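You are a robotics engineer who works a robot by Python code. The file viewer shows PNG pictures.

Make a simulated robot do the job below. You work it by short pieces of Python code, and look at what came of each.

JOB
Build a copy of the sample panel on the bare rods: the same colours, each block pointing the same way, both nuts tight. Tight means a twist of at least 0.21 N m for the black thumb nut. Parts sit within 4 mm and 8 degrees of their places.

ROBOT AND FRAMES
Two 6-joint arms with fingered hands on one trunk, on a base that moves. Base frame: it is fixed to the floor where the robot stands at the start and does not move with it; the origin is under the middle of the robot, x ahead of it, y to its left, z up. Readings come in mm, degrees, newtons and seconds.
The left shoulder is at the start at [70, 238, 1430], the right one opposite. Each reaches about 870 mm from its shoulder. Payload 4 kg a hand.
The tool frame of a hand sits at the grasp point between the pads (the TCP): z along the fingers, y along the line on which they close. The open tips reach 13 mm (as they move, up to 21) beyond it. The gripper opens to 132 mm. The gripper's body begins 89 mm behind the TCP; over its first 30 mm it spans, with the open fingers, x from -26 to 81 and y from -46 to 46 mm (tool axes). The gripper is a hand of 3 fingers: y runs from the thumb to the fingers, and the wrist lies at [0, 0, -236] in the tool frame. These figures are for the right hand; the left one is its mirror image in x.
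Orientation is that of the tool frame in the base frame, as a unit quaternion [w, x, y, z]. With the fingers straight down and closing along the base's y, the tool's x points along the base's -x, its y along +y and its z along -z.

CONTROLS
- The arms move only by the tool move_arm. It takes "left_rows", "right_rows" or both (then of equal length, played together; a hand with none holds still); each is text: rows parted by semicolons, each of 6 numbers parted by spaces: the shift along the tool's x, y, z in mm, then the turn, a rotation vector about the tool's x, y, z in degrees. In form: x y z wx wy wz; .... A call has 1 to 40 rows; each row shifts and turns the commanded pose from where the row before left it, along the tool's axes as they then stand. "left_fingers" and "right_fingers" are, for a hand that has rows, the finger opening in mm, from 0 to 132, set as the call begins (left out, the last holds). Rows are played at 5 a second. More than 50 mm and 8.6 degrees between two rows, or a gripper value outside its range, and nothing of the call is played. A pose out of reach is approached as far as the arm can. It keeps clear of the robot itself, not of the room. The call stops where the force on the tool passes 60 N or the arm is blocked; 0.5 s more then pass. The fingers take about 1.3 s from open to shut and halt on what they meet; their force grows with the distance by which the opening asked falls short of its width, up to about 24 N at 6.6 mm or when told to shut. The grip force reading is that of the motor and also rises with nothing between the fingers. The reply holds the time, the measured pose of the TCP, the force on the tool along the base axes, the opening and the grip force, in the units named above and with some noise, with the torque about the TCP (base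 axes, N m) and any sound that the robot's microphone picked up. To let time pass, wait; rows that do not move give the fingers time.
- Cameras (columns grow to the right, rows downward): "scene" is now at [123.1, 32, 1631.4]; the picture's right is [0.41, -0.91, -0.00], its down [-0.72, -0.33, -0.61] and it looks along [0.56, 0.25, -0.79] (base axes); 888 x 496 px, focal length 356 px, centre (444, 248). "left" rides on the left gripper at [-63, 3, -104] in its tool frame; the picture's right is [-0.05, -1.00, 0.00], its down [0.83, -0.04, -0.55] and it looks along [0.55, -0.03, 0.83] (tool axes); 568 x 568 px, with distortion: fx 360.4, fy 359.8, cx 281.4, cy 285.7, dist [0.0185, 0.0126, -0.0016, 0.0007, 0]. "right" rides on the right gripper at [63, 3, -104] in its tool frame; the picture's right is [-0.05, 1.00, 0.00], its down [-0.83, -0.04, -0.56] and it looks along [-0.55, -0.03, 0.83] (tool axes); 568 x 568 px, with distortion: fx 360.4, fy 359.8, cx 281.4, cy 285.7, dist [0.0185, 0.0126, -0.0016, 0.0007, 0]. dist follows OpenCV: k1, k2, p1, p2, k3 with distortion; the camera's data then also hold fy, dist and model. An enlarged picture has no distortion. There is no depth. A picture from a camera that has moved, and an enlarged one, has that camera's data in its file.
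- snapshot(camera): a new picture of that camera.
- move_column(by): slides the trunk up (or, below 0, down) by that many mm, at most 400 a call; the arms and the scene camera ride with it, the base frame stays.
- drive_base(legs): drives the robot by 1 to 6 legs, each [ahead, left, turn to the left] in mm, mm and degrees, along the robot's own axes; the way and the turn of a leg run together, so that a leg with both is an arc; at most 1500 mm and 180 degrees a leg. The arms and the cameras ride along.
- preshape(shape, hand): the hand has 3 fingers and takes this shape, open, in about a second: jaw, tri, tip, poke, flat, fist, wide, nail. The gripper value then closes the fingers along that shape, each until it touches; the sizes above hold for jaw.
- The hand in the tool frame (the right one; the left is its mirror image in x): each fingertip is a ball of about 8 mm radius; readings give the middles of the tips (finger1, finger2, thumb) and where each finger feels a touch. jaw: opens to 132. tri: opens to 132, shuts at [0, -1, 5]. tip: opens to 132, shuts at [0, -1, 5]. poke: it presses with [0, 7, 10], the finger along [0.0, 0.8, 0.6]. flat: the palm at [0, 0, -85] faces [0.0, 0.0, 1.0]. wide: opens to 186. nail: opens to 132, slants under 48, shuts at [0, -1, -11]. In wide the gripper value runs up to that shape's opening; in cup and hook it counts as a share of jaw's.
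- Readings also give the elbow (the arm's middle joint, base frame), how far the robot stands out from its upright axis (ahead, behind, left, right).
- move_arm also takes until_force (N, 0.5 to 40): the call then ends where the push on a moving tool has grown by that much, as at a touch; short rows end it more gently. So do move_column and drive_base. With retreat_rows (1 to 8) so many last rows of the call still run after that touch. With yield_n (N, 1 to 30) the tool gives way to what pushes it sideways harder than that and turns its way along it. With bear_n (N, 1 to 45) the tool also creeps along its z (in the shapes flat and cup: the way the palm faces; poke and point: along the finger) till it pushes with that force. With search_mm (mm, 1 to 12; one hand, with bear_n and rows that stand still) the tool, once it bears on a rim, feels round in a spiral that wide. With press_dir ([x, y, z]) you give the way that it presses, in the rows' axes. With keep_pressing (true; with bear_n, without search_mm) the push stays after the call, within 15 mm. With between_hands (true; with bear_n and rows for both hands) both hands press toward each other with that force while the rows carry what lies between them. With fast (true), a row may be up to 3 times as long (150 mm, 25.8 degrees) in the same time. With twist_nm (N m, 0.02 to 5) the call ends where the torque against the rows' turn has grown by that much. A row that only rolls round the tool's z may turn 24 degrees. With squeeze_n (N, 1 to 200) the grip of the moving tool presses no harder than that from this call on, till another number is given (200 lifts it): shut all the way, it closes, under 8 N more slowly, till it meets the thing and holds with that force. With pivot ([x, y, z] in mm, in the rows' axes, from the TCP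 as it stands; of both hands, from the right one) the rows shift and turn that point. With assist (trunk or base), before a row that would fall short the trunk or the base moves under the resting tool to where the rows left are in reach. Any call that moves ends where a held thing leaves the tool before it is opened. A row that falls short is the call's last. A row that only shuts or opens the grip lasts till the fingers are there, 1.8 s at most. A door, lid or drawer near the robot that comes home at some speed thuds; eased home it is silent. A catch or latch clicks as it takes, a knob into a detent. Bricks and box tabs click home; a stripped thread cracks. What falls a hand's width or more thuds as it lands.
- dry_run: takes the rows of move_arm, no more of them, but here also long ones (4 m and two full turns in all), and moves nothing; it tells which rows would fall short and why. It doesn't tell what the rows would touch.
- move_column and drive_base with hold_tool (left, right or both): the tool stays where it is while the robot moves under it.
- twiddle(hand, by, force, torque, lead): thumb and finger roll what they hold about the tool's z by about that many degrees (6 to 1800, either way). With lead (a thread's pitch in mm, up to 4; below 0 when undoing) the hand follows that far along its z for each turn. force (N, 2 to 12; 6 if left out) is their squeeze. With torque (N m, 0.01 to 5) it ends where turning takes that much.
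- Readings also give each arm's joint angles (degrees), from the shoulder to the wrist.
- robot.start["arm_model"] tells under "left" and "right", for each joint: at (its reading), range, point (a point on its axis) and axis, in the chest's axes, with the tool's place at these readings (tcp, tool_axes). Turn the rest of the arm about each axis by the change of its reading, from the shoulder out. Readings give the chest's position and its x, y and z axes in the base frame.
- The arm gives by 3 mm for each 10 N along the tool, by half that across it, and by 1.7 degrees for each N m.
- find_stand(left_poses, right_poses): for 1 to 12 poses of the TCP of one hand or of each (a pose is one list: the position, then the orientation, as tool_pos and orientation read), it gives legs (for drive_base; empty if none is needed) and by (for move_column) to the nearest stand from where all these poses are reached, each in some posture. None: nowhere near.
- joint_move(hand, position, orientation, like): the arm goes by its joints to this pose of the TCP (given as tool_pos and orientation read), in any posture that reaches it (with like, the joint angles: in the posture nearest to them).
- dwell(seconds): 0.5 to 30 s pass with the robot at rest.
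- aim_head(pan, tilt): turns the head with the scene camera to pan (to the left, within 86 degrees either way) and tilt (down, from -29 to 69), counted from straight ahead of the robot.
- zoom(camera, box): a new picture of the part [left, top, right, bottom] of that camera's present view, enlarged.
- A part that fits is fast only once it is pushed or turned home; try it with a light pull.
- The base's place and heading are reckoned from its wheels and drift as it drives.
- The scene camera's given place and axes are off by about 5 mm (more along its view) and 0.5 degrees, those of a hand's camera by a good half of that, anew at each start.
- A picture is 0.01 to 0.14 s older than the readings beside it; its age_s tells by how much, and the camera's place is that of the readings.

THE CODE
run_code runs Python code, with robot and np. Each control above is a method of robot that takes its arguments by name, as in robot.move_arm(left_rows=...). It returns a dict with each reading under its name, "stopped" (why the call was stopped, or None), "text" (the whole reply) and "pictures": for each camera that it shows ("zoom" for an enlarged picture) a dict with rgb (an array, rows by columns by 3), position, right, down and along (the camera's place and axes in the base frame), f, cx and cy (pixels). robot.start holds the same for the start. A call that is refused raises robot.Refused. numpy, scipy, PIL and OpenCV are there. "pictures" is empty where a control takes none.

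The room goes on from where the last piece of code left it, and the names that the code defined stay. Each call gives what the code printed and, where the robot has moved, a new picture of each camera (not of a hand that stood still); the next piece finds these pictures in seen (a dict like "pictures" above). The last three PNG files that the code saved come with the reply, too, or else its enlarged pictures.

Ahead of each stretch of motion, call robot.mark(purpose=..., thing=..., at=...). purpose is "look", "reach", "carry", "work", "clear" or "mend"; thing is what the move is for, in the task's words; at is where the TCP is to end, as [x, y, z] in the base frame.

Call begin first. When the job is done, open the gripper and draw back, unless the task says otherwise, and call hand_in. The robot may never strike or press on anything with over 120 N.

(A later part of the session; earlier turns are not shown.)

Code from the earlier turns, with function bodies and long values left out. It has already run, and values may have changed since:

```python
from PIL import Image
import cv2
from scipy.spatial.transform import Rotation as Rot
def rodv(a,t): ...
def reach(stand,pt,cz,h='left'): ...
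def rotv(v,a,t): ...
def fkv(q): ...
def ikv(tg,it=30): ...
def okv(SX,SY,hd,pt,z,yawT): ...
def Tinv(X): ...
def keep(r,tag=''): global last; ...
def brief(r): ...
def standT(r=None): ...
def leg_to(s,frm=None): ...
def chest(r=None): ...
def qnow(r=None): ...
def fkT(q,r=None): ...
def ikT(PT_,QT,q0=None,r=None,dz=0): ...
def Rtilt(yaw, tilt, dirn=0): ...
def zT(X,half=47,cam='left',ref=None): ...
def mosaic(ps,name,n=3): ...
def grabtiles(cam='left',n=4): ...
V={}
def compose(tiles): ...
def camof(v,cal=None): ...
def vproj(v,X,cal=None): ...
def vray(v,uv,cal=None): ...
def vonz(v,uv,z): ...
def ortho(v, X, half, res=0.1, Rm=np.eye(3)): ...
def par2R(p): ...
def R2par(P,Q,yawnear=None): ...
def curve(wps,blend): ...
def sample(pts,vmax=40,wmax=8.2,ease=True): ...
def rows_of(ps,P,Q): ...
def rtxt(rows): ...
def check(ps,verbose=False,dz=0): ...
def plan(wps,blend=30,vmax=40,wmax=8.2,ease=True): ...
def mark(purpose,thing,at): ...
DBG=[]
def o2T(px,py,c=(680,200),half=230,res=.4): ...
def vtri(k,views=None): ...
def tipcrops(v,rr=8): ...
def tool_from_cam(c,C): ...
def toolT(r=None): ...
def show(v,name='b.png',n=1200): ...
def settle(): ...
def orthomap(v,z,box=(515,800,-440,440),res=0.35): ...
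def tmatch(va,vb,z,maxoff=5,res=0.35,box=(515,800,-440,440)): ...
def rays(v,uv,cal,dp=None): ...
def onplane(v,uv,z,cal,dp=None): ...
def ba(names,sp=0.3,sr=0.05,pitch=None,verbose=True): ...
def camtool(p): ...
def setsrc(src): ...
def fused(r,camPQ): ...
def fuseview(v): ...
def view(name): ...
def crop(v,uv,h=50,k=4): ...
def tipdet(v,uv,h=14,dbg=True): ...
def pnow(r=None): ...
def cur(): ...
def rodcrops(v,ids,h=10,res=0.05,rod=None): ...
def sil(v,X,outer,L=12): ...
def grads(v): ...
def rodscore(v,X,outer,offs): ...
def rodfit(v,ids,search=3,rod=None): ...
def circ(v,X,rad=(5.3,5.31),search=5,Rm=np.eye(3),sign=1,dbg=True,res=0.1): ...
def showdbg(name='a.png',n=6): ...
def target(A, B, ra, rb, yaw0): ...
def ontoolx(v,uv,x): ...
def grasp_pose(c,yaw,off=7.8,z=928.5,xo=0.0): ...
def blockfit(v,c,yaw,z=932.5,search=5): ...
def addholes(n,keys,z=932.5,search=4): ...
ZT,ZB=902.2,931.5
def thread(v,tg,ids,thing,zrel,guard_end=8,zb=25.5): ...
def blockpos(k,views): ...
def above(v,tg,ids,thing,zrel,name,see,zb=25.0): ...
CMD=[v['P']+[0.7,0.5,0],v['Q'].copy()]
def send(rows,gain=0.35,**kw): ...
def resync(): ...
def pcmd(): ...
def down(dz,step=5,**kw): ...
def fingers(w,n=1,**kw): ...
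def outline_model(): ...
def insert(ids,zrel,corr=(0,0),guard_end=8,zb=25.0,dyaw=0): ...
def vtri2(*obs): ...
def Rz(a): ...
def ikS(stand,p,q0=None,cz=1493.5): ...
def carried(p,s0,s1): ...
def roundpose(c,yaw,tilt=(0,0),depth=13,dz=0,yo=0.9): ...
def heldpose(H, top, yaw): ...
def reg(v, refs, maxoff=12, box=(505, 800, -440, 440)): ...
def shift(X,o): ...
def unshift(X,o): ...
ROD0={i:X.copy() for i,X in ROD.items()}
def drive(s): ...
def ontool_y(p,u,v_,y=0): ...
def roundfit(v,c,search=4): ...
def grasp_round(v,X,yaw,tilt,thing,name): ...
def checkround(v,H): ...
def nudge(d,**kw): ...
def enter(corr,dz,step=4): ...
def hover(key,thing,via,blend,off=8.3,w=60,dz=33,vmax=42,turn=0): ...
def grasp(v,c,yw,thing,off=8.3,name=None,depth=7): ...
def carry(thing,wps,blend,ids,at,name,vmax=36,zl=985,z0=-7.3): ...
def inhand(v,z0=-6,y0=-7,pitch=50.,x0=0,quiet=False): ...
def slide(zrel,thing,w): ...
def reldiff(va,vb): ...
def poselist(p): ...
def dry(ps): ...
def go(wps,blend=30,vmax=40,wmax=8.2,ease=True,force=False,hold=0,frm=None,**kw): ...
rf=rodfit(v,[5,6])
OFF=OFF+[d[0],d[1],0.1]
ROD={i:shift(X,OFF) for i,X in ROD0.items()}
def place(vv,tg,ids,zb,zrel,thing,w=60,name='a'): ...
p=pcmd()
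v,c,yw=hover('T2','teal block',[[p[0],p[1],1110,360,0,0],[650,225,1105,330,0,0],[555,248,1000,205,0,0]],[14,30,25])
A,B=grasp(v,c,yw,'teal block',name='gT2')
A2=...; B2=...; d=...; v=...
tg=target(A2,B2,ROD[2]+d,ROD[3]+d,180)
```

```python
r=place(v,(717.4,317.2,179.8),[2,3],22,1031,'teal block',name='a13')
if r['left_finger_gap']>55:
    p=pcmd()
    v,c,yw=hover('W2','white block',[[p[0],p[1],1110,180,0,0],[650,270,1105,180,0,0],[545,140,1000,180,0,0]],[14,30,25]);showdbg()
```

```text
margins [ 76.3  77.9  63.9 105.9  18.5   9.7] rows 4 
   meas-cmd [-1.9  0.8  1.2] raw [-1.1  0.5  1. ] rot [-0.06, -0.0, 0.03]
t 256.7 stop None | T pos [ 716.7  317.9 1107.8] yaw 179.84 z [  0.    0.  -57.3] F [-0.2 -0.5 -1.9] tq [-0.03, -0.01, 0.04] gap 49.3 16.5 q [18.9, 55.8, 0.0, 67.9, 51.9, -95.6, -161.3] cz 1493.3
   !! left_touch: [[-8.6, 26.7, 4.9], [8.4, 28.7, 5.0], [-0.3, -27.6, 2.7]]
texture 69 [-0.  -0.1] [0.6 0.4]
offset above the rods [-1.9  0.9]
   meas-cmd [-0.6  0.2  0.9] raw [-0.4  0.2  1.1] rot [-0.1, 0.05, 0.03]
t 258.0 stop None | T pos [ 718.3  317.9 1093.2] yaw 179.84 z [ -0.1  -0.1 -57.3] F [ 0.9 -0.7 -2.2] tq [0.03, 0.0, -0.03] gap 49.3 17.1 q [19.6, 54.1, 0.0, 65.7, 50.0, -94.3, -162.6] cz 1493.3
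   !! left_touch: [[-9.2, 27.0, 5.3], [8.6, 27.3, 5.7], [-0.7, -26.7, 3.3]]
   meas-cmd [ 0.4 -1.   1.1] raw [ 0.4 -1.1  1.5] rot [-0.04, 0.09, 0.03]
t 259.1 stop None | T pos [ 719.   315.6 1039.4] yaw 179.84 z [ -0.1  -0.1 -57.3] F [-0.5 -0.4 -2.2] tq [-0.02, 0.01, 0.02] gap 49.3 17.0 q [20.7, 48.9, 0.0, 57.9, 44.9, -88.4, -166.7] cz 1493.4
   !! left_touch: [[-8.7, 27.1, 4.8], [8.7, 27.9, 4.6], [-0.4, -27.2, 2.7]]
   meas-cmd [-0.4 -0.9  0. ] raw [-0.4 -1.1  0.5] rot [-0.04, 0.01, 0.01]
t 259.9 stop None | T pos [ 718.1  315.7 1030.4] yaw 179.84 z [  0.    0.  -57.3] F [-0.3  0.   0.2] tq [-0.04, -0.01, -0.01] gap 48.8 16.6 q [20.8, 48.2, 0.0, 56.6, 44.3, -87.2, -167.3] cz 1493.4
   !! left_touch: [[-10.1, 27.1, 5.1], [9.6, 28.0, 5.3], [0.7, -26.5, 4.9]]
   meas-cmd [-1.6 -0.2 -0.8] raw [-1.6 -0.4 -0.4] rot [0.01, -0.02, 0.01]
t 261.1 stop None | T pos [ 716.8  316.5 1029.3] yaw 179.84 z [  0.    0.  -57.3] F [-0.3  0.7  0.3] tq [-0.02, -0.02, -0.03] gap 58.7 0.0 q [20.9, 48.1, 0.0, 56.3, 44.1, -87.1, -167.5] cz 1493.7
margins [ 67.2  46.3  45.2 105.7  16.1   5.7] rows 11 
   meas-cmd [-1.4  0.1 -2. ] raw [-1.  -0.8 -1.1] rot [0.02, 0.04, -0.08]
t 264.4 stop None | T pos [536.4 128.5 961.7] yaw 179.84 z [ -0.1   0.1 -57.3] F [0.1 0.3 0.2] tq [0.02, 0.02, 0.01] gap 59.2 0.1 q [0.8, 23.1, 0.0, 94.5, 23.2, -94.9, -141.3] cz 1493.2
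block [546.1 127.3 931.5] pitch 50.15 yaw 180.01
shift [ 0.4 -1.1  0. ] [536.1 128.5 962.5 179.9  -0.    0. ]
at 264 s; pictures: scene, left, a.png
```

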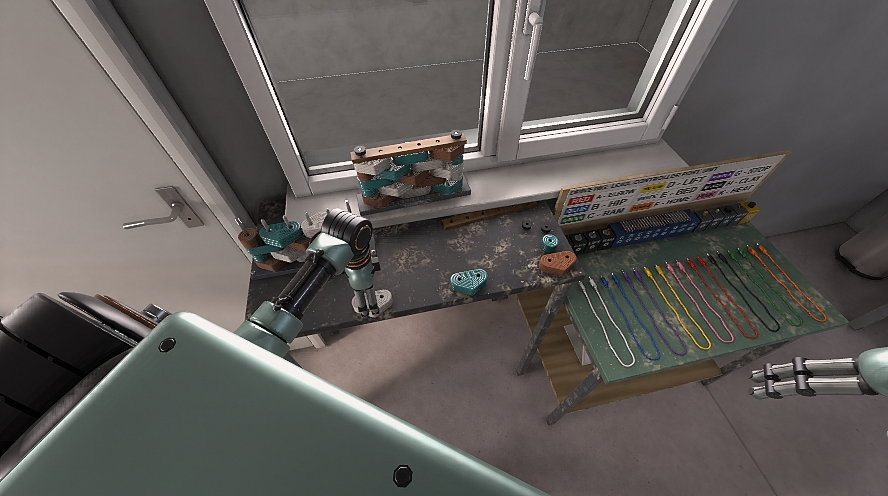

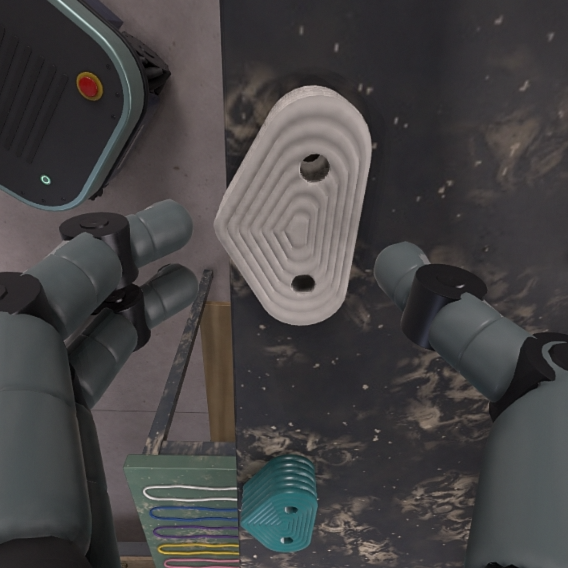

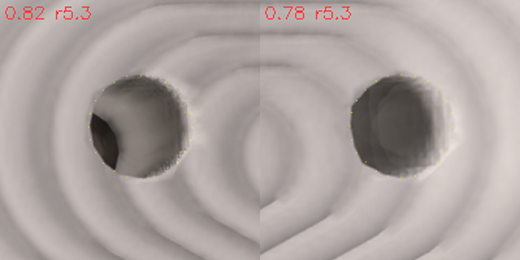

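```python
A,B=grasp(v,c,yw,'white block',name='gW2')
v,A2,B2,d=carry('white block',[[622,235,1095,180,0,0],[655,300,1126,180,0,0],[676,338,1129,180,0,0]],[25,35,12],[1,2],[717,368,1061],'h14',zl=980)
showdbg();tg=target(A2,B2,ROD[1]+d,ROD[2]+d,180);print(tg,target(A,B,ROD[1]+d,ROD[2]+d,180))
```

```text
margins [ 67.2  43.5  50.7 141.2  20.7  28. ] rows 5 
   meas-cmd [-0.3 -0.  -0.2] raw [-0.7 -1.  -0.4] rot [-0.02, -0.01, -0.18]
t 266.4 stop None | T pos [537.2 126.3 924.3] yaw 179.84 z [  0.    0.  -57.3] F [ 0.5 -0.7  0. ] tq [-0.02, -0.01, -0.03] gap 59.2 0.0 q [1.6, 20.5, 0.0, 87.3, 20.5, -89.0, -144.0] cz 1493.2
   meas-cmd [-0.5  0.2 -0.6] raw [-1.  -0.8 -0.9] rot [-0.03, 0.07, -0.1]
t 267.5 stop None | T pos [537.  126.4 923.9] yaw 179.84 z [ -0.1  -0.1 -57.3] F [ 0.7 -0.   0.8] tq [-0.03, 0.04, -0.02] gap 49.5 16.9 q [1.5, 20.5, 0.0, 87.3, 20.5, -89.0, -144.0] cz 1493.2
   !! left_touch: [[-9.0, 27.2, 4.7], [9.3, 28.2, 4.4], [0.0, -27.1, 4.5]]
holes in hand [-25.6  -7.   -8.4] [24.4 -7.2 -8.4]
margins [65.8 44.7 45.7 92.9 16.3 20.2] rows 11 
   meas-cmd [-0.7 -1.1  1.7] raw [-1.2 -1.5  0.8] rot [0.32, 0.09, 0.37]
t 270.8 stop None | T pos [ 676.5  335.8 1130.5] yaw -179.59 z [ -0.    0.4 -57.3] F [ 0.2 -0.4 -1.8] tq [0.0, 0.0, 0.03] gap 49.4 16.9 q [0.0, 71.6, 0.0, 81.6, 71.5, -87.5, -150.6] cz 1492.8
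   !! left_touch: [[-9.2, 27.2, 4.9], [9.7, 28.1, 4.7], [0.0, -26.4, 4.4]]
holes in hand [-25.1  -7.2  -7.5] [24.9 -7.3 -7.5]
rod 1 [ 724.   391.8 1098.3] d [-0.95, -1.1] score 0.44
rod 2 [ 724.4  341.7 1080.9] d [-0.45, -1.2] score 0.27
[ 675.3  336.9 1130.7  180.4   -0.1    0.3]
(np.float64(716.9115717290125), np.float64(366.70723519565786), np.float64(179.7442604466845)) (np.float64(717.0490619019087), np.float64(366.17486290787195), np.float64(179.6296699571681))
at 271 s; pictures: scene, left, a.png
```

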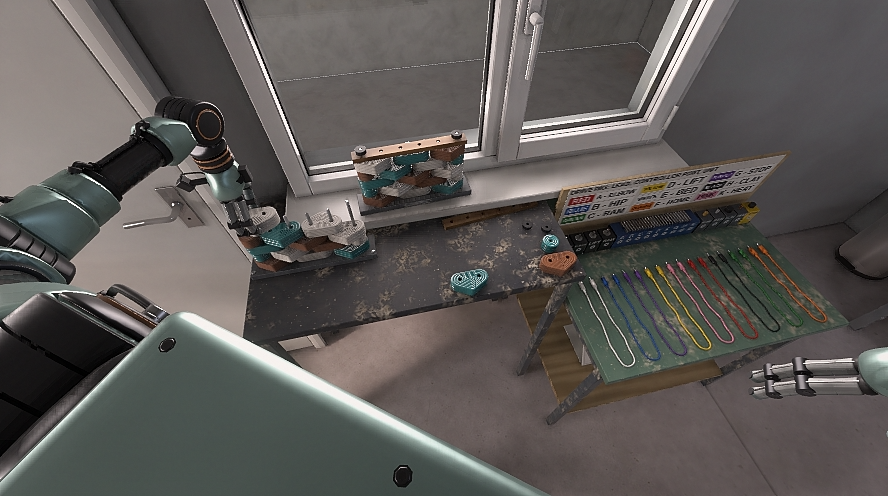

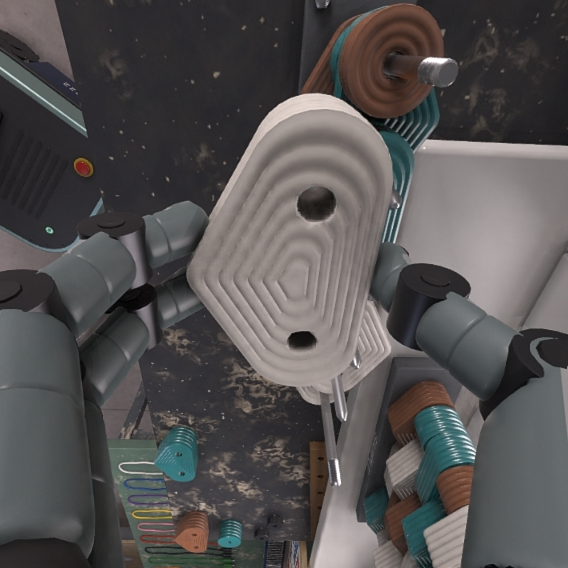

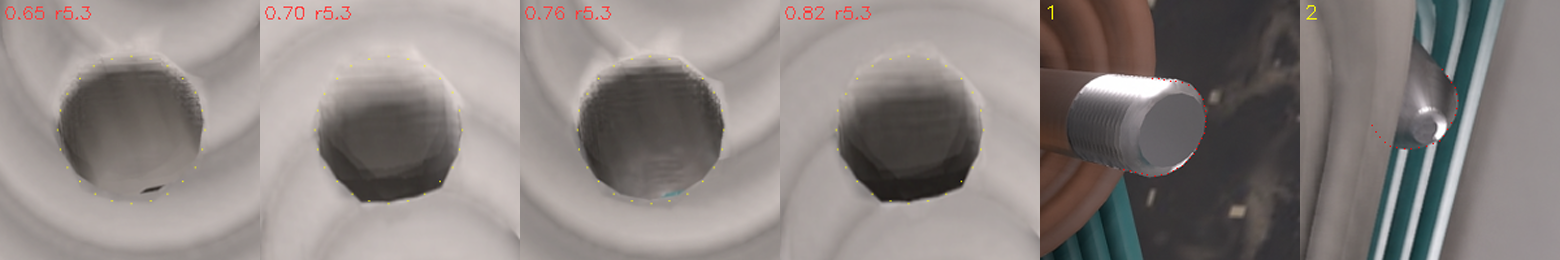

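```python
r=place(v,(716.9,367.0,179.9),[1,2],22.5,1061.5,'white block',name='a14')
if r['left_finger_gap']>55:
    p=pcmd()
    v,c,yw=hover('T4','teal block',[[p[0],p[1],1124,180,0,0],[665,280,1118,180,0,0],[610,60,1050,180,0,0],[552,-105,990,180,0,0]],[14,40,60,20]);showdbg()
```

```text
margins [69.8 78.  62.9 95.5 21.4  6.9] rows 4 
   meas-cmd [-0.4  1.  -0.9] raw [-1.3  0.4 -1.3] rot [-0.16, 0.21, -0.02]
t 271.9 stop None | T pos [ 717.2  367.6 1124.2] yaw 179.93 z [ -0.2  -0.1 -57.3] F [-0.2  0.1 -2.5] tq [0.0, -0.01, 0.03] gap 49.4 16.9 q [15.0, 63.0, 0.0, 65.4, 59.7, -93.1, -164.9] cz 1492.8
   !! left_touch: [[-8.8, 26.5, 5.3], [8.8, 28.0, 4.7], [0.0, -26.2, 3.3]]
texture 91 [0.2 0.7] [0.2 0.6]
offset above the rods [-0.5  0.4]
   meas-cmd [-0.6  0.4  0.3] raw [-1.8  0.1 -0.4] rot [-0.03, -0.02, -0.01]
t 274.1 stop None | T pos [ 716.5  367.4 1092.2] yaw 179.93 z [ -0.1  -0.1 -57.3] F [ 0.6 -0.3 -1.6] tq [-0.01, 0.01, -0.02] gap 49.3 16.8 q [14.9, 60.0, 0.0, 62.6, 56.9, -90.2, -166.6] cz 1492.8
   !! left_touch: [[-8.9, 26.6, 5.5], [9.8, 27.3, 4.9], [-0.3, -26.8, 3.8]]
   meas-cmd [-0.9  0.3  0.3] raw [-2.1 -0.  -0.4] rot [0.0, 0.02, -0.02]
t 274.9 stop None | T pos [ 717.4  367.  1068.7] yaw 179.93 z [ -0.1  -0.1 -57.3] F [ 0.2  0.5 -1.8] tq [-0.03, 0.02, -0.01] gap 49.3 16.8 q [15.7, 57.3, 0.0, 59.5, 54.1, -88.1, -168.4] cz 1492.8
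   !! left_touch: [[-9.0, 25.6, 4.7], [9.8, 27.1, 5.2], [0.2, -27.1, 4.1]]
   meas-cmd [-0.1 -0.8  0.7] raw [-1.5 -1.1  0.1] rot [0.1, -0.04, -0.02]
t 275.9 stop None | T pos [ 716.4  367.3 1062. ] yaw 179.93 z [  0.    0.2 -57.3] F [-0.4 -0.7 -0.3] tq [-0.01, 0.03, -0.03] gap 49.3 17.2 q [16.5, 56.1, 0.0, 58.0, 52.8, -87.5, -169.2] cz 1492.9
   !! left_touch: [[-8.9, 26.9, 4.7], [9.2, 28.1, 4.4], [-0.2, -26.4, 4.5]]
   meas-cmd [-0.  -0.7  0.7] raw [-1.4 -1.1  0.2] rot [0.09, -0.05, -0.0]
t 277.0 stop None | T pos [ 716.1  367.5 1061.7] yaw 179.93 z [  0.    0.2 -57.3] F [ 0.3 -0.4 -0.8] tq [0.02, -0.01, 0.0] gap 58.9 0.2 q [16.5, 56.1, 0.0, 57.9, 52.8, -87.4, -169.2] cz 1494.5
margins [ 74.   15.6  53.4 102.6   7.8   4.2] rows 16 
   meas-cmd [ 0.5 -1.4 -0.6] raw [ 0.5 -2.5 -0.4] rot [0.12, -0.02, -0.27]
t 281.3 stop None | T pos [ 545.8 -124.5  963.9] yaw 179.93 z [  0.    0.2 -57.3] F [ 0.1 -0.3  0.5] tq [-0.02, -0.01, 0.01] gap 59.2 0.1 q [32.3, -7.4, 0.0, 55.6, -6.3, -88.1, -138.9] cz 1493.1
block [ 552.8 -122.7  931.5] pitch 49.95 yaw 179.97
shift [ 0.4 -0.8  0. ] [ 544.6 -123.4  963.9  179.9    0.     0.1]
at 281 s; pictures: scene, left, a.png
```

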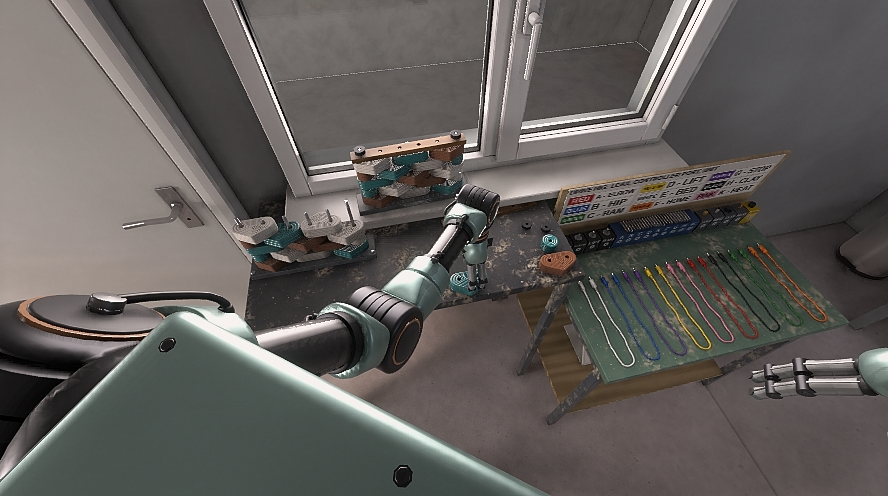

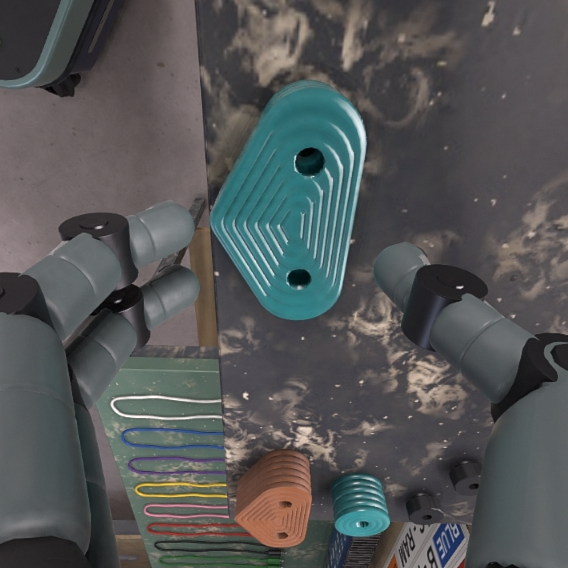

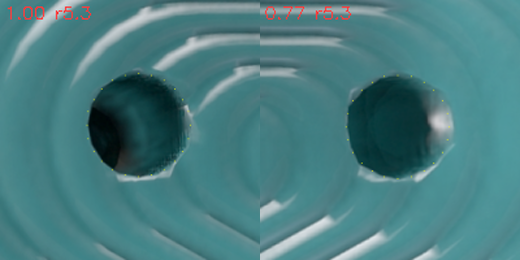

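```python
A,B=grasp(v,c,yw,'teal block',name='gT4')
v,A2,B2,d=carry('teal block',[[612,45,1072,262,1,0],[645,175,1113,335,0,0],[676,246,1114,360,0,0]],[25,60,35],[4,5],[732,267,1061],'h15',zl=980)
showdbg();tg=target(A2,B2,ROD[3]+d,ROD[4]+d,360);print(tg,target(A,B,ROD[3]+d,ROD[4]+d,360))
```

```text
margins [ 98.7  15.8  42.2 157.9  28.1  33.3] rows 5 
   meas-cmd [ 1.6  0.6 -0.9] raw [ 1.8 -1.2 -1. ] rot [0.08, -0.04, -0.06]
t 283.4 stop None | T pos [ 545.6 -122.5  922.9] yaw 179.93 z [  0.    0.2 -57.3] F [-0.7 -0.6 -0.5] tq [0.02, 0.0, -0.01] gap 59.2 0.0 q [34.5, -6.6, 0.0, 44.9, -5.6, -79.5, -138.3] cz 1493.1
   meas-cmd [ 1.1  0.5 -0.9] raw [ 1.9 -1.1 -1.3] rot [0.05, -0.02, -0.04]
t 284.6 stop None | T pos [ 545.7 -122.4  922.6] yaw 179.93 z [  0.    0.2 -57.3] F [ 0.4  1.4 -0.5] tq [-0.04, -0.02, -0.01] gap 49.1 16.2 q [34.5, -6.6, 0.0, 44.9, -5.6, -79.5, -138.3] cz 1493.1
   !! left_touch: [[-8.9, 27.3, 5.0], [9.1, 29.1, 4.9], [0.9, -25.7, 4.0]]
holes in hand [-23.4  -6.9  -7.7] [26.6 -7.  -7.7]
margins [ 81.8  16.1  47.8 113.9   4.6  33.5] rows 25 
   meas-cmd [-0.2  1.5 -0.7] raw [ 0.6 -0.  -1.2] rot [0.06, -0.28, -0.0]
t 290.8 stop None | T pos [ 675.8  247.2 1112.7] yaw -0.0 z [  0.3   0.  -57.3] F [-0.5  0.2 -1.8] tq [0.01, 0.0, 0.0] gap 48.8 17.1 q [14.6, 52.3, 0.0, 83.5, 51.0, -100.3, 31.8] cz 1493.6
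   !! left_touch: [[-9.2, 27.1, 4.7], [9.3, 29.3, 4.9], [0.7, -25.8, 4.0]]
holes in hand [-22.5  -7.   -6.2] [27.5 -7.  -6.2]
rod 4 [ 724.4  241.9 1080.9] d [-0.15, -0.95] score 0.26
rod 5 [ 724.3  191.9 1080.9] d [-0.15, -1.0] score 0.26
[ 675.8  247.5 1113.3  360.     0.3    0.1]
(np.float64(731.4487785701697), np.float64(264.4498123226649), np.float64(359.8588518529222)) (np.float64(731.4387087892709), np.float64(265.3373036350211), np.float64(359.7442604466848))
at 291 s; pictures: scene, left, a.png
```

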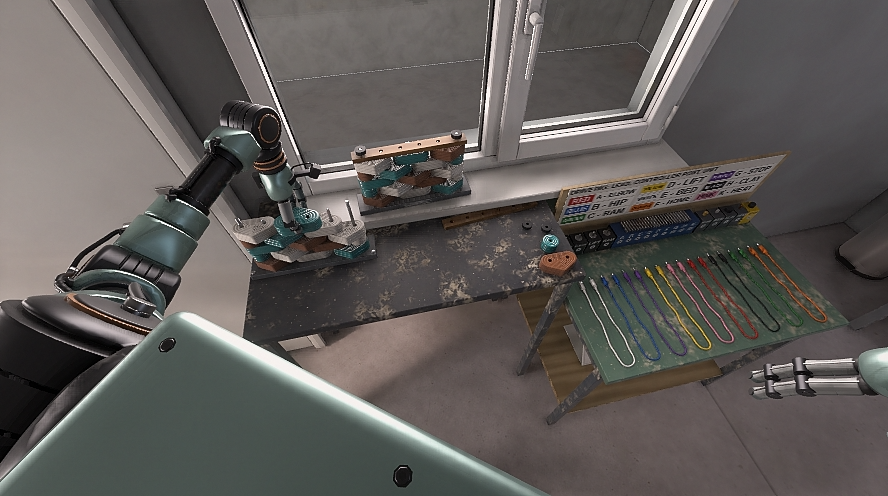

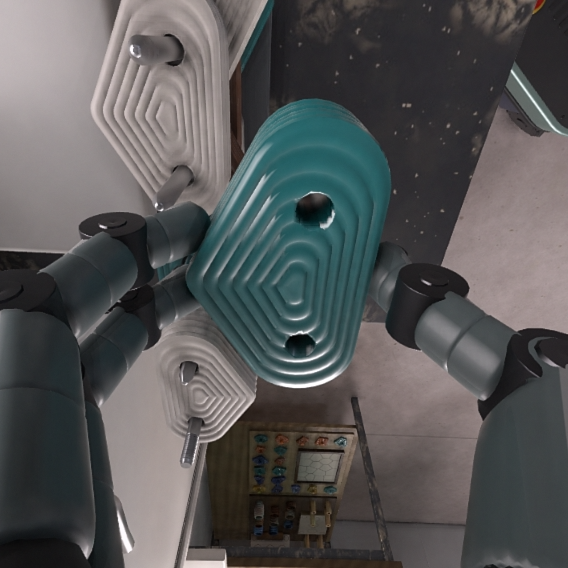

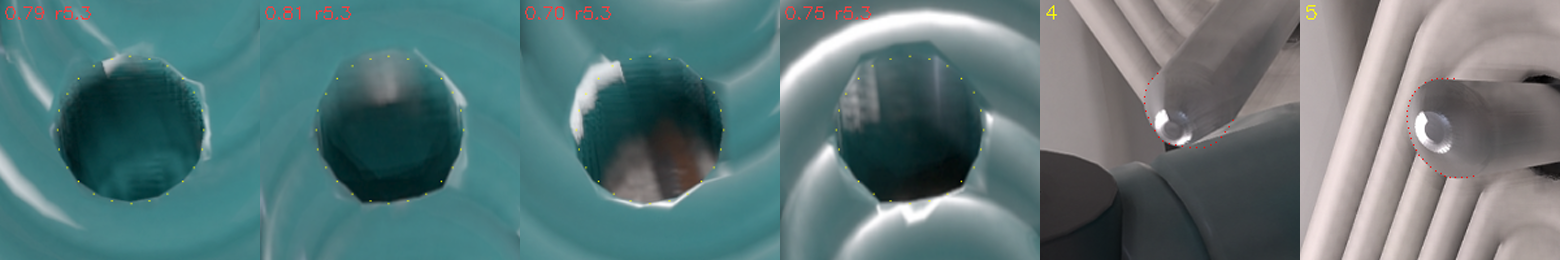

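```python
r=place(v,(731.4,265.1,359.9),[3,4],22.5,1061.5,'teal block',name='a15')
def marg(s,tests):
    m_=[]
    for nm,p in tests:
        q,e,el,wr=ikS(s,p);m_.append(min(-99 if e>1 else 99,(78-q[1])/2,q[1]+8,(q[2]-25)/2,q[4]+115,q[5]+172))
    return round(float(min(m_)),1),tests[int(np.argmin(m_))][0]
picks=[('Tr2',[619,-371,922,250]),('Tr2h',[619,-371,1010,250]),('B4',[549,-369,922,180]),('B4h',[549,-369,1000,180]),('n1',[681,-388,905,270]),('n2',[704,-338,905,270])]
pl6=[('r6',[724,143,1128,230]),('r6l',[724,143,1030,230]),('v56',[672,138,1128,180]),('56',[717,168,1125,180]),('56l',[717,168,1060,180])]
for X in (60,90,120):
    for Y in (-110,-140,-170):
        a=max((marg((X,Y,h),picks),h) for h in range(-62,-35,3));b=max((marg((X,Y,h),pl6),h) for h in range(-37,-8,3));print(X,Y,a,b)
```

```text
margins [ 84.3  69.2  60.8 115.9  14.  143.6] rows 4 
   meas-cmd [-1.4  0.9 -0.1] raw [-0.7 -0.  -0.9] rot [-0.05, -0.17, 0.08]
t 292.0 stop None | T pos [ 729.4  265.5 1107.3] yaw -0.0 z [  0.2  -0.  -57.3] F [-0.1 -0.5 -1.9] tq [0.03, 0.03, 0.0] gap 48.5 16.9 q [28.0, 47.1, 0.0, 64.7, 41.0, -99.3, 18.5] cz 1493.6
   !! left_touch: [[-8.9, 27.4, 4.6], [8.8, 28.6, 5.1], [0.4, -26.0, 4.1]]
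texture 21 [-0.6  0.4] [0.  0.1]
offset above the rods [-0.9  0.6]
   meas-cmd [-0.2  0.6 -0.1] raw [ 0.1 -0.  -0.9] rot [0.06, -0.2, 0.04]
t 293.4 stop None | T pos [ 731.7  264.5 1092.2] yaw -0.0 z [  0.3   0.  -57.3] F [-0.1  0.  -1.8] tq [0.02, -0.05, 0.02] gap 48.5 16.9 q [27.7, 46.2, 0.0, 63.0, 40.1, -97.4, 17.7] cz 1493.6
   !! left_touch: [[-9.4, 27.4, 4.5], [9.2, 28.8, 5.3], [-0.4, -26.1, 3.6]]
   meas-cmd [0.9 0.3 1.6] raw [ 1.2 -0.2  0.8] rot [0.08, -0.03, 0.05]
t 294.8 stop None | T pos [ 732.8  264.8 1070.3] yaw -0.0 z [  0.1   0.1 -57.3] F [-1.1 -0.6 -2.3] tq [0.0, -0.02, -0.02] gap 48.5 17.0 q [28.0, 44.4, 0.0, 59.4, 38.3, -94.5, 16.1] cz 1493.6
   !! left_touch: [[-8.7, 27.3, 4.6], [9.1, 28.7, 4.8], [0.3, -26.4, 3.5]]
   meas-cmd [-1.2  1.3  1.2] raw [-0.8  0.8  0.5] rot [0.01, -0.19, 0.08]
t 295.8 stop None | T pos [ 730.6  266.4 1061.8] yaw -0.0 z [  0.3   0.  -57.3] F [-0.2 -0.5 -2.1] tq [0.01, 0.04, 0.02] gap 48.5 17.2 q [27.4, 44.1, 0.0, 59.0, 38.3, -93.4, 16.0] cz 1493.6
   !! left_touch: [[-10.0, 26.9, 4.9], [8.7, 28.8, 5.1], [0.0, -25.7, 3.8]]
   meas-cmd [-1.2  1.1  0.8] raw [-1.   0.8  0.2] rot [0.04, -0.15, 0.07]
t 297.0 stop None | T pos [ 730.5  266.3 1061.5] yaw -0.0 z [  0.3   0.  -57.3] F [-0.5 -0.   0.1] tq [0.0, 0.01, -0.02] gap 59.4 0.1 q [27.5, 44.0, 0.0, 58.8, 38.1, -93.4, 15.9] cz 1493.6
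60 -110 ((10.4, 'n1'), -62) ((8.2, 'v56'), -28)
60 -140 ((11.2, 'B4h'), -62) ((6.0, '56l'), -25)
60 -170 ((12.4, 'B4h'), -62) ((3.5, '56l'), -25)
90 -110 ((9.6, 'B4h'), -59) ((8.7, 'r6'), -25)
90 -140 ((9.6, 'B4h'), -62) ((7.6, 'r6'), -22)
90 -170 ((10.6, 'B4h'), -62) ((5.8, '56l'), -22)
120 -110 ((8.6, 'B4h'), -62) ((5.7, 'v56'), -25)
120 -140 ((8.5, 'B4h'), -62) ((7.9, 'v56'), -22)
120 -170 ((9.1, 'B4h'), -62) ((7.4, '56l'), -19)
at 297 s; pictures: scene, left, a.png
```

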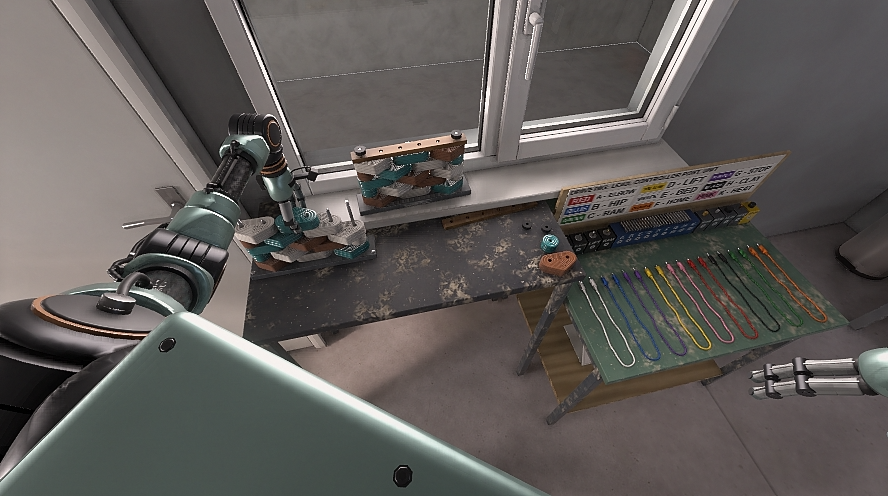

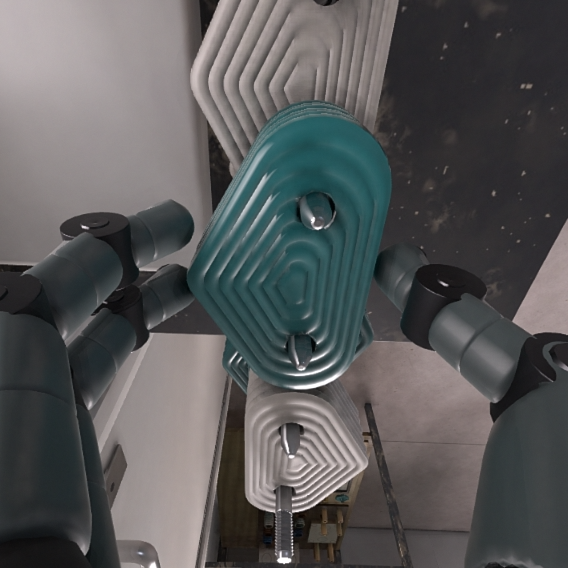

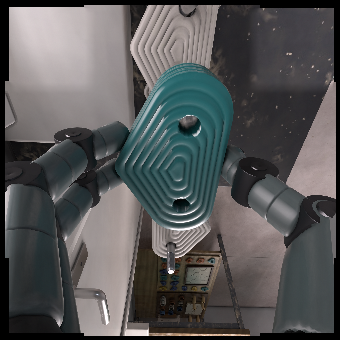

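```python
SC=(80,-130,-50);SD=(80,-130,-25)
print(marg(SC,picks),marg(SD,pl6))
Tr2=vonz(V['far1'],np.array([224,449])*0+vproj(V['far1'],[620,-372,ZB])[0],ZB);o=circ(V['far1'],Tr2,rad=(19.8,21.8),sign=0,search=8);Tr2=unshift(o[3],V['far1']['off']);print(Tr2,o[1:3])
pre=carried([Tr2[0]-4,Tr2[1]+3,1000,250,0,0],SC,standT());print(pre)
p=pcmd();mark('clear','teal block',[p[0],p[1],1110]);mark('reach','teal round block',[Tr2[0],Tr2[1],924])
r=go([[p[0],p[1],1110,360,0,0],[650,215,1105,335,0,0],pre],blend=[14,40],vmax=40,left_fingers=62)
r=drive(SC)
v=view('q2');OFF=reg(v,['far1','q1'],12);v['off']=OFF.copy();Xo,Xh=roundfit(v,shift(Tr2,OFF));showdbg();print(R2par(v['P'],v['Q']))
```

```text
(2.0, 'B4h') (8.8, 'v56')
[ 620.2 -372.2  931.5] (0.6993423989606561, 21.299999999999986)
[ 554.   -20.5 1000.   263.     0.     0. ]
margins [ 80.5  25.9  53.2 117.4   8.  111.6] rows 14 
   meas-cmd [-0.6 -0.1  0.6] raw [ 0.2 -0.7 -0.4] rot [-0.06, 0.21, 0.18]
t 301.1 stop None | T pos [553.8 -19.9 999. ] yaw -96.84 z [ -0.2  -0.1 -57.3] F [-0.1  0.3  0.3] tq [0.01, 0.0, 0.01] gap 61.2 0.2 q [20.3, 3.0, 0.0, 81.2, 3.1, -101.5, -60.1] cz 1494.8
leg [227.4 -90.9 -13. ]
t 303.5 stop None | T pos [ 617.8 -367.6  998.9] yaw -109.36 z [ -0.4   0.2 -57.3] F [-0.1  0.  -0.2] tq [0.0, 0.02, 0.0] gap 61.2 0.0 q [20.4, 3.0, 0.0, 81.1, 3.1, -101.6, -60.1] cz 1492.4
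stand [  80.3 -132.1  -49.8]
reg [1.32, -0.5, -0.12] n 44 of 48 sd [0.2 0.2] at [ 675.2 -332. ]
round outer [ 620.2 -372.7  931.5] 21.3 hole [ 620.3 -372.6  931.5]
[ 617.3 -368.4  999.5  250.5   -0.3    0.1]
at 304 s; pictures: scene, right, left, a.png
```

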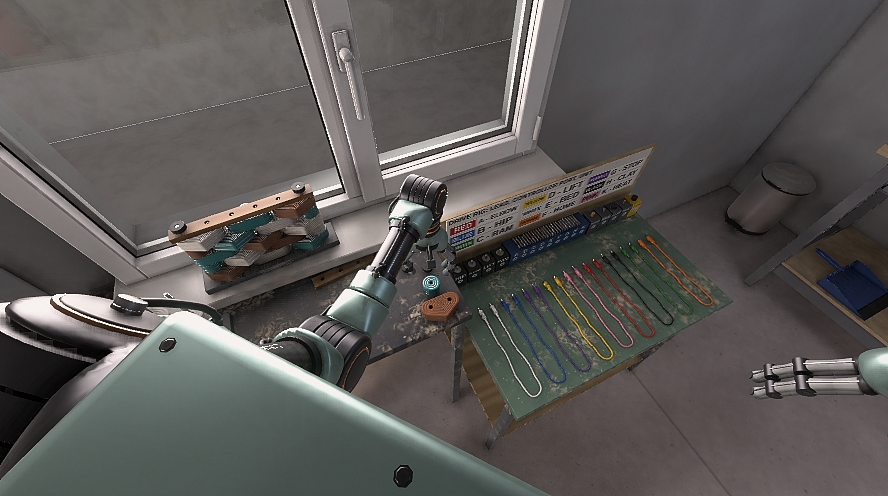

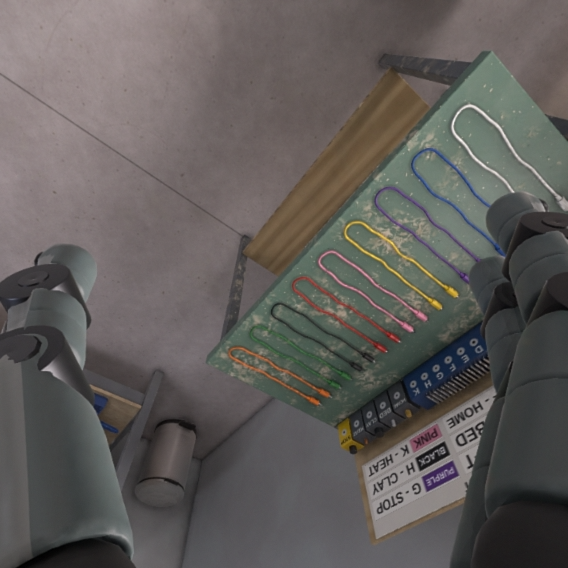

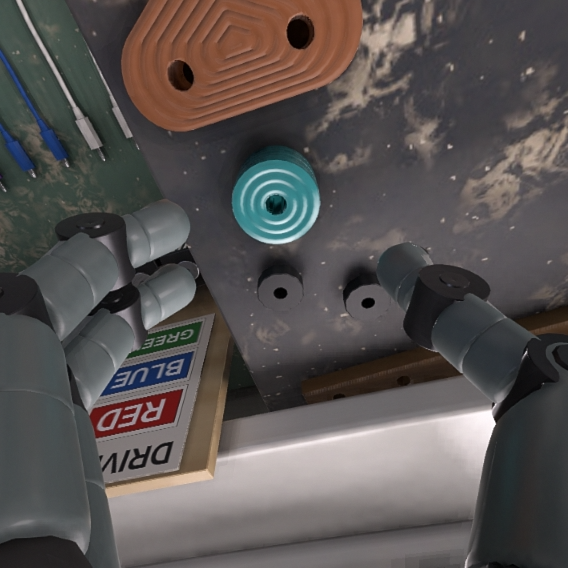

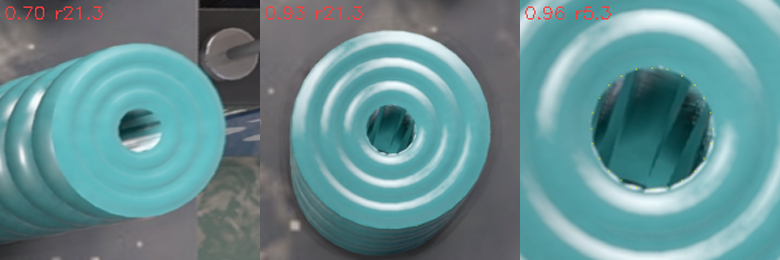

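```python
X_=(Xo+Xh)/2;g=roundpose(X_,260,(0,0),dz=32,yo=1.5);mark('reach','teal round block',g)
r=go([g],vmax=30,left_fingers=48)
v=view('pTr2');Xo,Xh=roundfit(v,X_);DBG.clear()
H=grasp_round(v,(Xo+Xh)/2,260,(0,0),'teal round block','gTr2')
pre=carried(heldpose(H,[716,92,1140],205),SD,standT());print(pre)
p=pcmd();mark('carry','teal round block',[724,143,1031])
r=go([[p[0],p[1],985,*p[3:]],[690,-290,1075,225,0,0],pre],blend=[25,60],vmax=36)
```

```text
margins [ 86.7  25.7  65.6 161.1  15.9 114.2] rows 3 
   meas-cmd [-2.7  1.7  0.8] raw [-2.2  1.  -0. ] rot [0.18, 0.07, 0.04]
t 304.7 stop None | T pos [ 617.9 -368.7  956.1] yaw -99.94 z [ -0.1   0.1 -57.3] F [0.2 0.8 0.3] tq [0.03, -0.02, 0.0] gap 45.9 0.1 q [21.0, 2.5, 0.0, 72.1, 2.3, -93.3, -50.9] cz 1494.3
round outer [ 619.9 -372.6  931.5] 21.3 hole [ 620.  -372.6  931.5]
margins [ 87.4  25.4  62.1 161.6  23.1 120.7] rows 5 
   meas-cmd [-0.1  0.9  1.3] raw [-1.1  1.2  0.9] rot [-0.14, 0.06, 0.06]
t 306.6 stop None | T pos [ 620.6 -370.8  924.5] yaw -99.83 z [ -0.1  -0.1 -57.3] F [ 0.   0.3 -0.5] tq [0.0, -0.02, 0.02] gap 46.3 0.1 q [21.6, 2.5, 0.0, 65.5, 2.5, -87.0, -51.3] cz 1494.3
   meas-cmd [-0.1  0.5  0.5] raw [-1.2  1.1  0.6] rot [-0.1, 0.02, 0.04]
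t 307.7 stop None | T pos [ 620.4 -370.7  924.1] yaw -99.83 z [ -0.1  -0.1 -57.3] F [0.1 0.2 0.4] tq [-0.01, 0.01, -0.02] gap 37.1 15.2 q [21.6, 2.5, 0.0, 65.5, 2.5, -86.9, -51.3] cz 1494.3
   !! left_touch: [[-8.4, 21.1, 4.9], [9.9, 20.7, 5.0], [0.5, -20.6, 3.9]]
round outer [ 620.7 -371.1  931.5] 21.4 hole [ 620.8 -371.1  931.5]
[ 0.8  0.6 -7. ]
[ 751.3 -196.5 1133.   180.2   -0.2    0. ]
margins [ 86.   25.6  53.3 121.7   3.6  42.2] rows 13 
   meas-cmd [ 0.1  1.3 -1.4] raw [-1.5  2.3 -1.2] rot [-0.15, 0.26, 0.42]
t 311.2 stop None | T pos [ 753.1 -195.3 1131.1] yaw -179.34 z [ -0.3  -0.1 -57.3] F [ 1.   0.2 -1.3] tq [-0.01, -0.03, -0.01] gap 36.8 14.5 q [19.6, 42.4, 0.0, 90.6, 43.0, -110.2, -129.1] cz 1493.9
   !! left_touch: [[-9.1, 21.0, 5.7], [9.7, 20.9, 4.6], [0.0, -20.5, 4.0]]
at 311 s; pictures: scene, right, left, 1727_zoom.png, 1728_zoom.png, 1729_zoom.png
```

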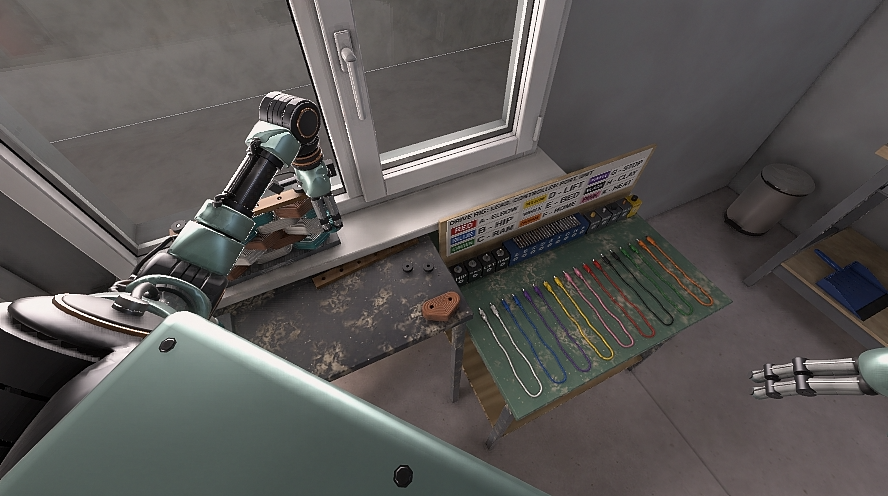

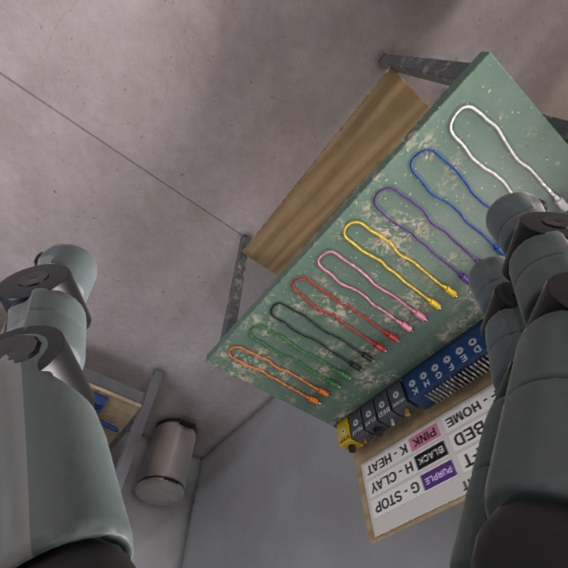

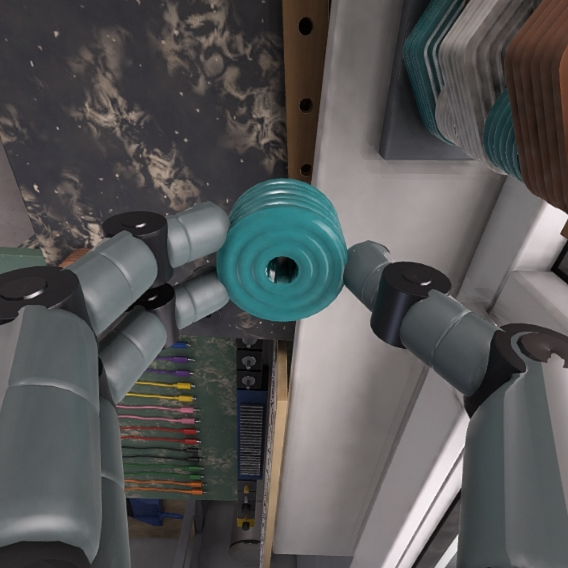

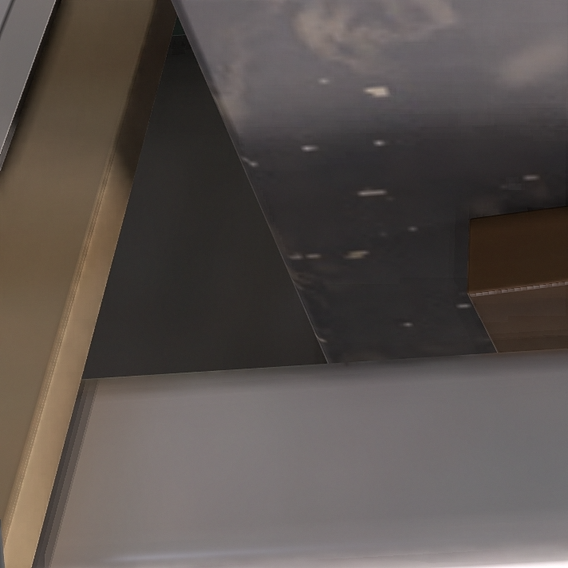

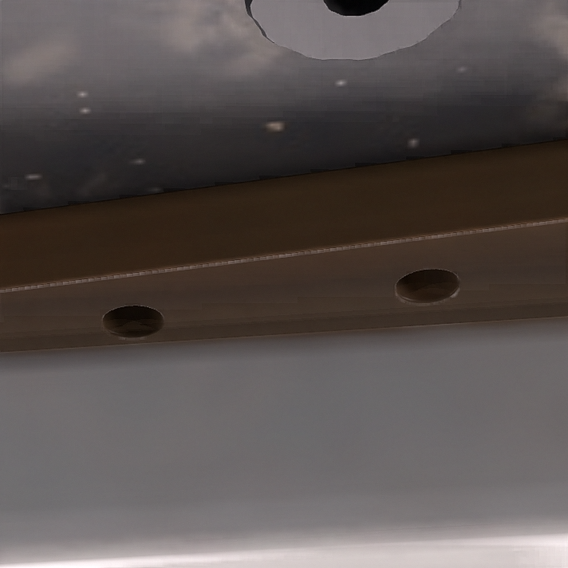

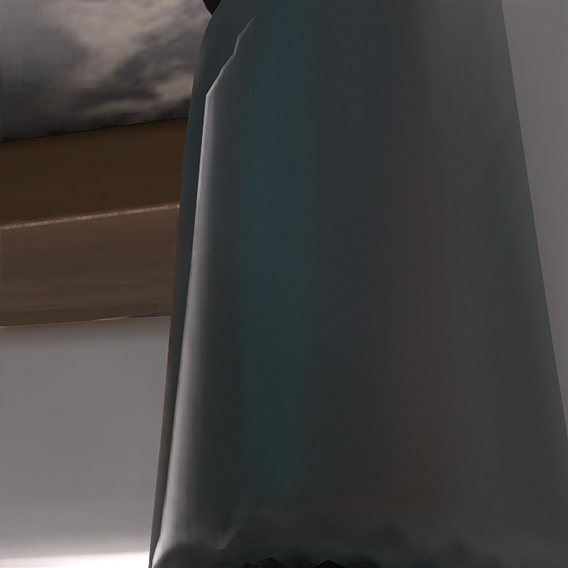

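```python
v=view('bar1');v['off']=OFF.copy()
r=drive((standT()[0],standT()[1],-25))
v=view('h16');OFF=reg(v,['v1','v2','v3','a3','h5'],10);v['off']=OFF.copy();ROD={i:shift(X,OFF) for i,X in ROD0.items()}
checkround(v,H);rf=rodfit(v,[6]);showdbg();print(R2par(v['P'],v['Q']))
```

```text
leg [ 0.   0.  24.8]
t 313.4 stop None | T pos [ 717.4   93.1 1131.7] yaw -154.98 z [ -0.4  -0.3 -57.3] F [ 0.9  0.1 -1.1] tq [0.0, 0.0, 0.01] gap 36.6 14.8 q [19.8, 42.3, 0.0, 90.6, 42.8, -110.3, -129.6] cz 1493.2
stand [  78.6 -126.5  -24.6]
   !! left_touch: [[-9.6, 21.4, 5.0], [9.8, 21.3, 4.6], [-0.2, -21.4, 4.2]]
reg [3.55, -4.7, -0.41] n 199 of 209 sd [0.4 0.3] at [650.   30.1]
round in hand [-3.7  0.7 -7. ] 19.9 [-3.6  1.4 -7. ] was [ 0.8  0.6 -7. ]
rod 6 [ 726.7  139.8 1098.3] d [0.05, 0.5] score 0.45
[ 717.7   92.6 1131.8  204.9   -0.4   -0.3]
at 313 s; pictures: scene, right, left, a.png
```

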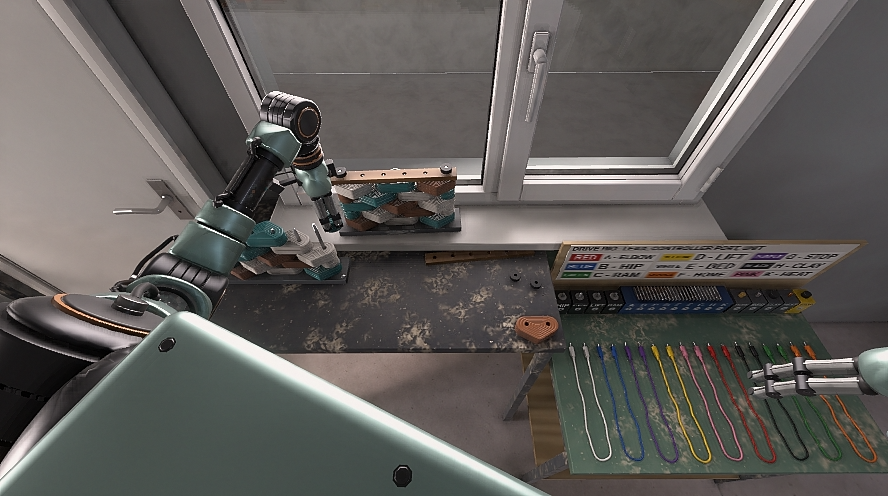

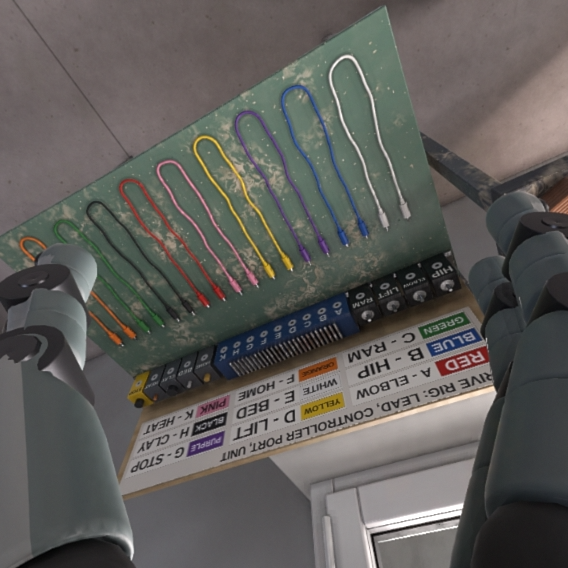

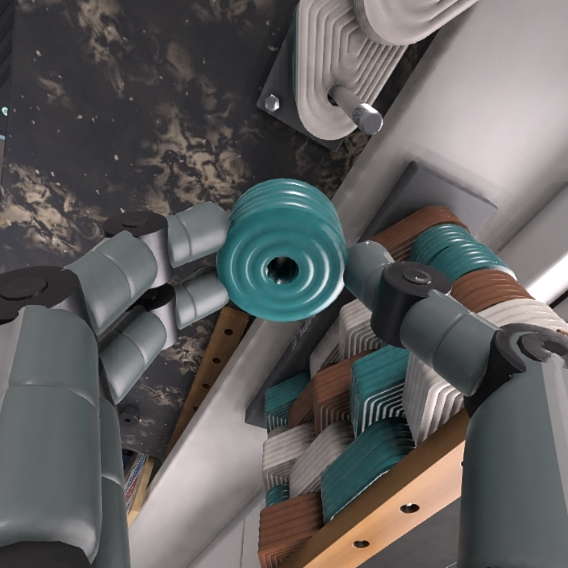

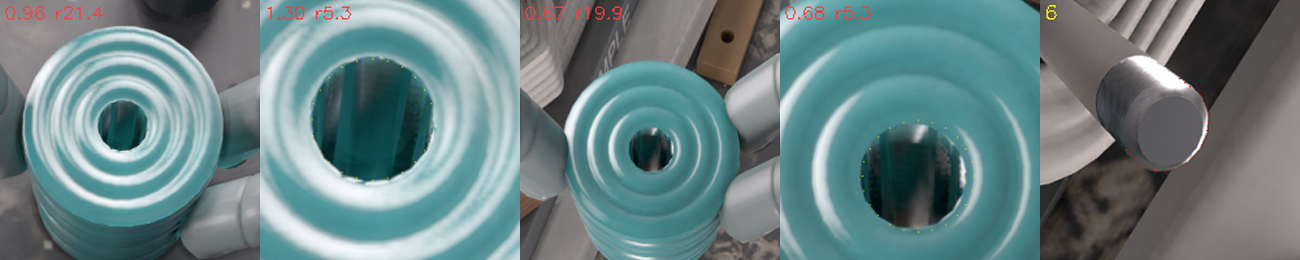

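```python
H2=dict(top=np.array([0.7,0.7,0.1]),ax=H['ax']);checkround(v,H2);DBG.clear()
def drawround(v,H,r=21.4,h=30):
    im=v['rgb'].copy();an=np.linspace(0,2*np.pi,90);Rm=Rot.align_vectors([H['ax']],[[0,0,1.]])[0].as_matrix()
    for dz in (0,h):
        pts=(H['top']+np.c_[r*np.cos(an),r*np.sin(an),0*an+dz]@Rm.T)@v['Q'].T+v['P']
        for u in vproj(v,pts): cv2.circle(im,(int(round(u[0])),int(round(u[1]))),1,(255,0,0),-1)
    return im[600:1250,700:1350]
mosaic([drawround(V['gTr2'],H),drawround(v,H2)],'a.png',2)
```

```text
round in hand [0.7 0.4 0.1] 21.4 [0.7 0.4 0.1] was [0.7 0.7 0.1]
at 313 s; pictures: a.png
```

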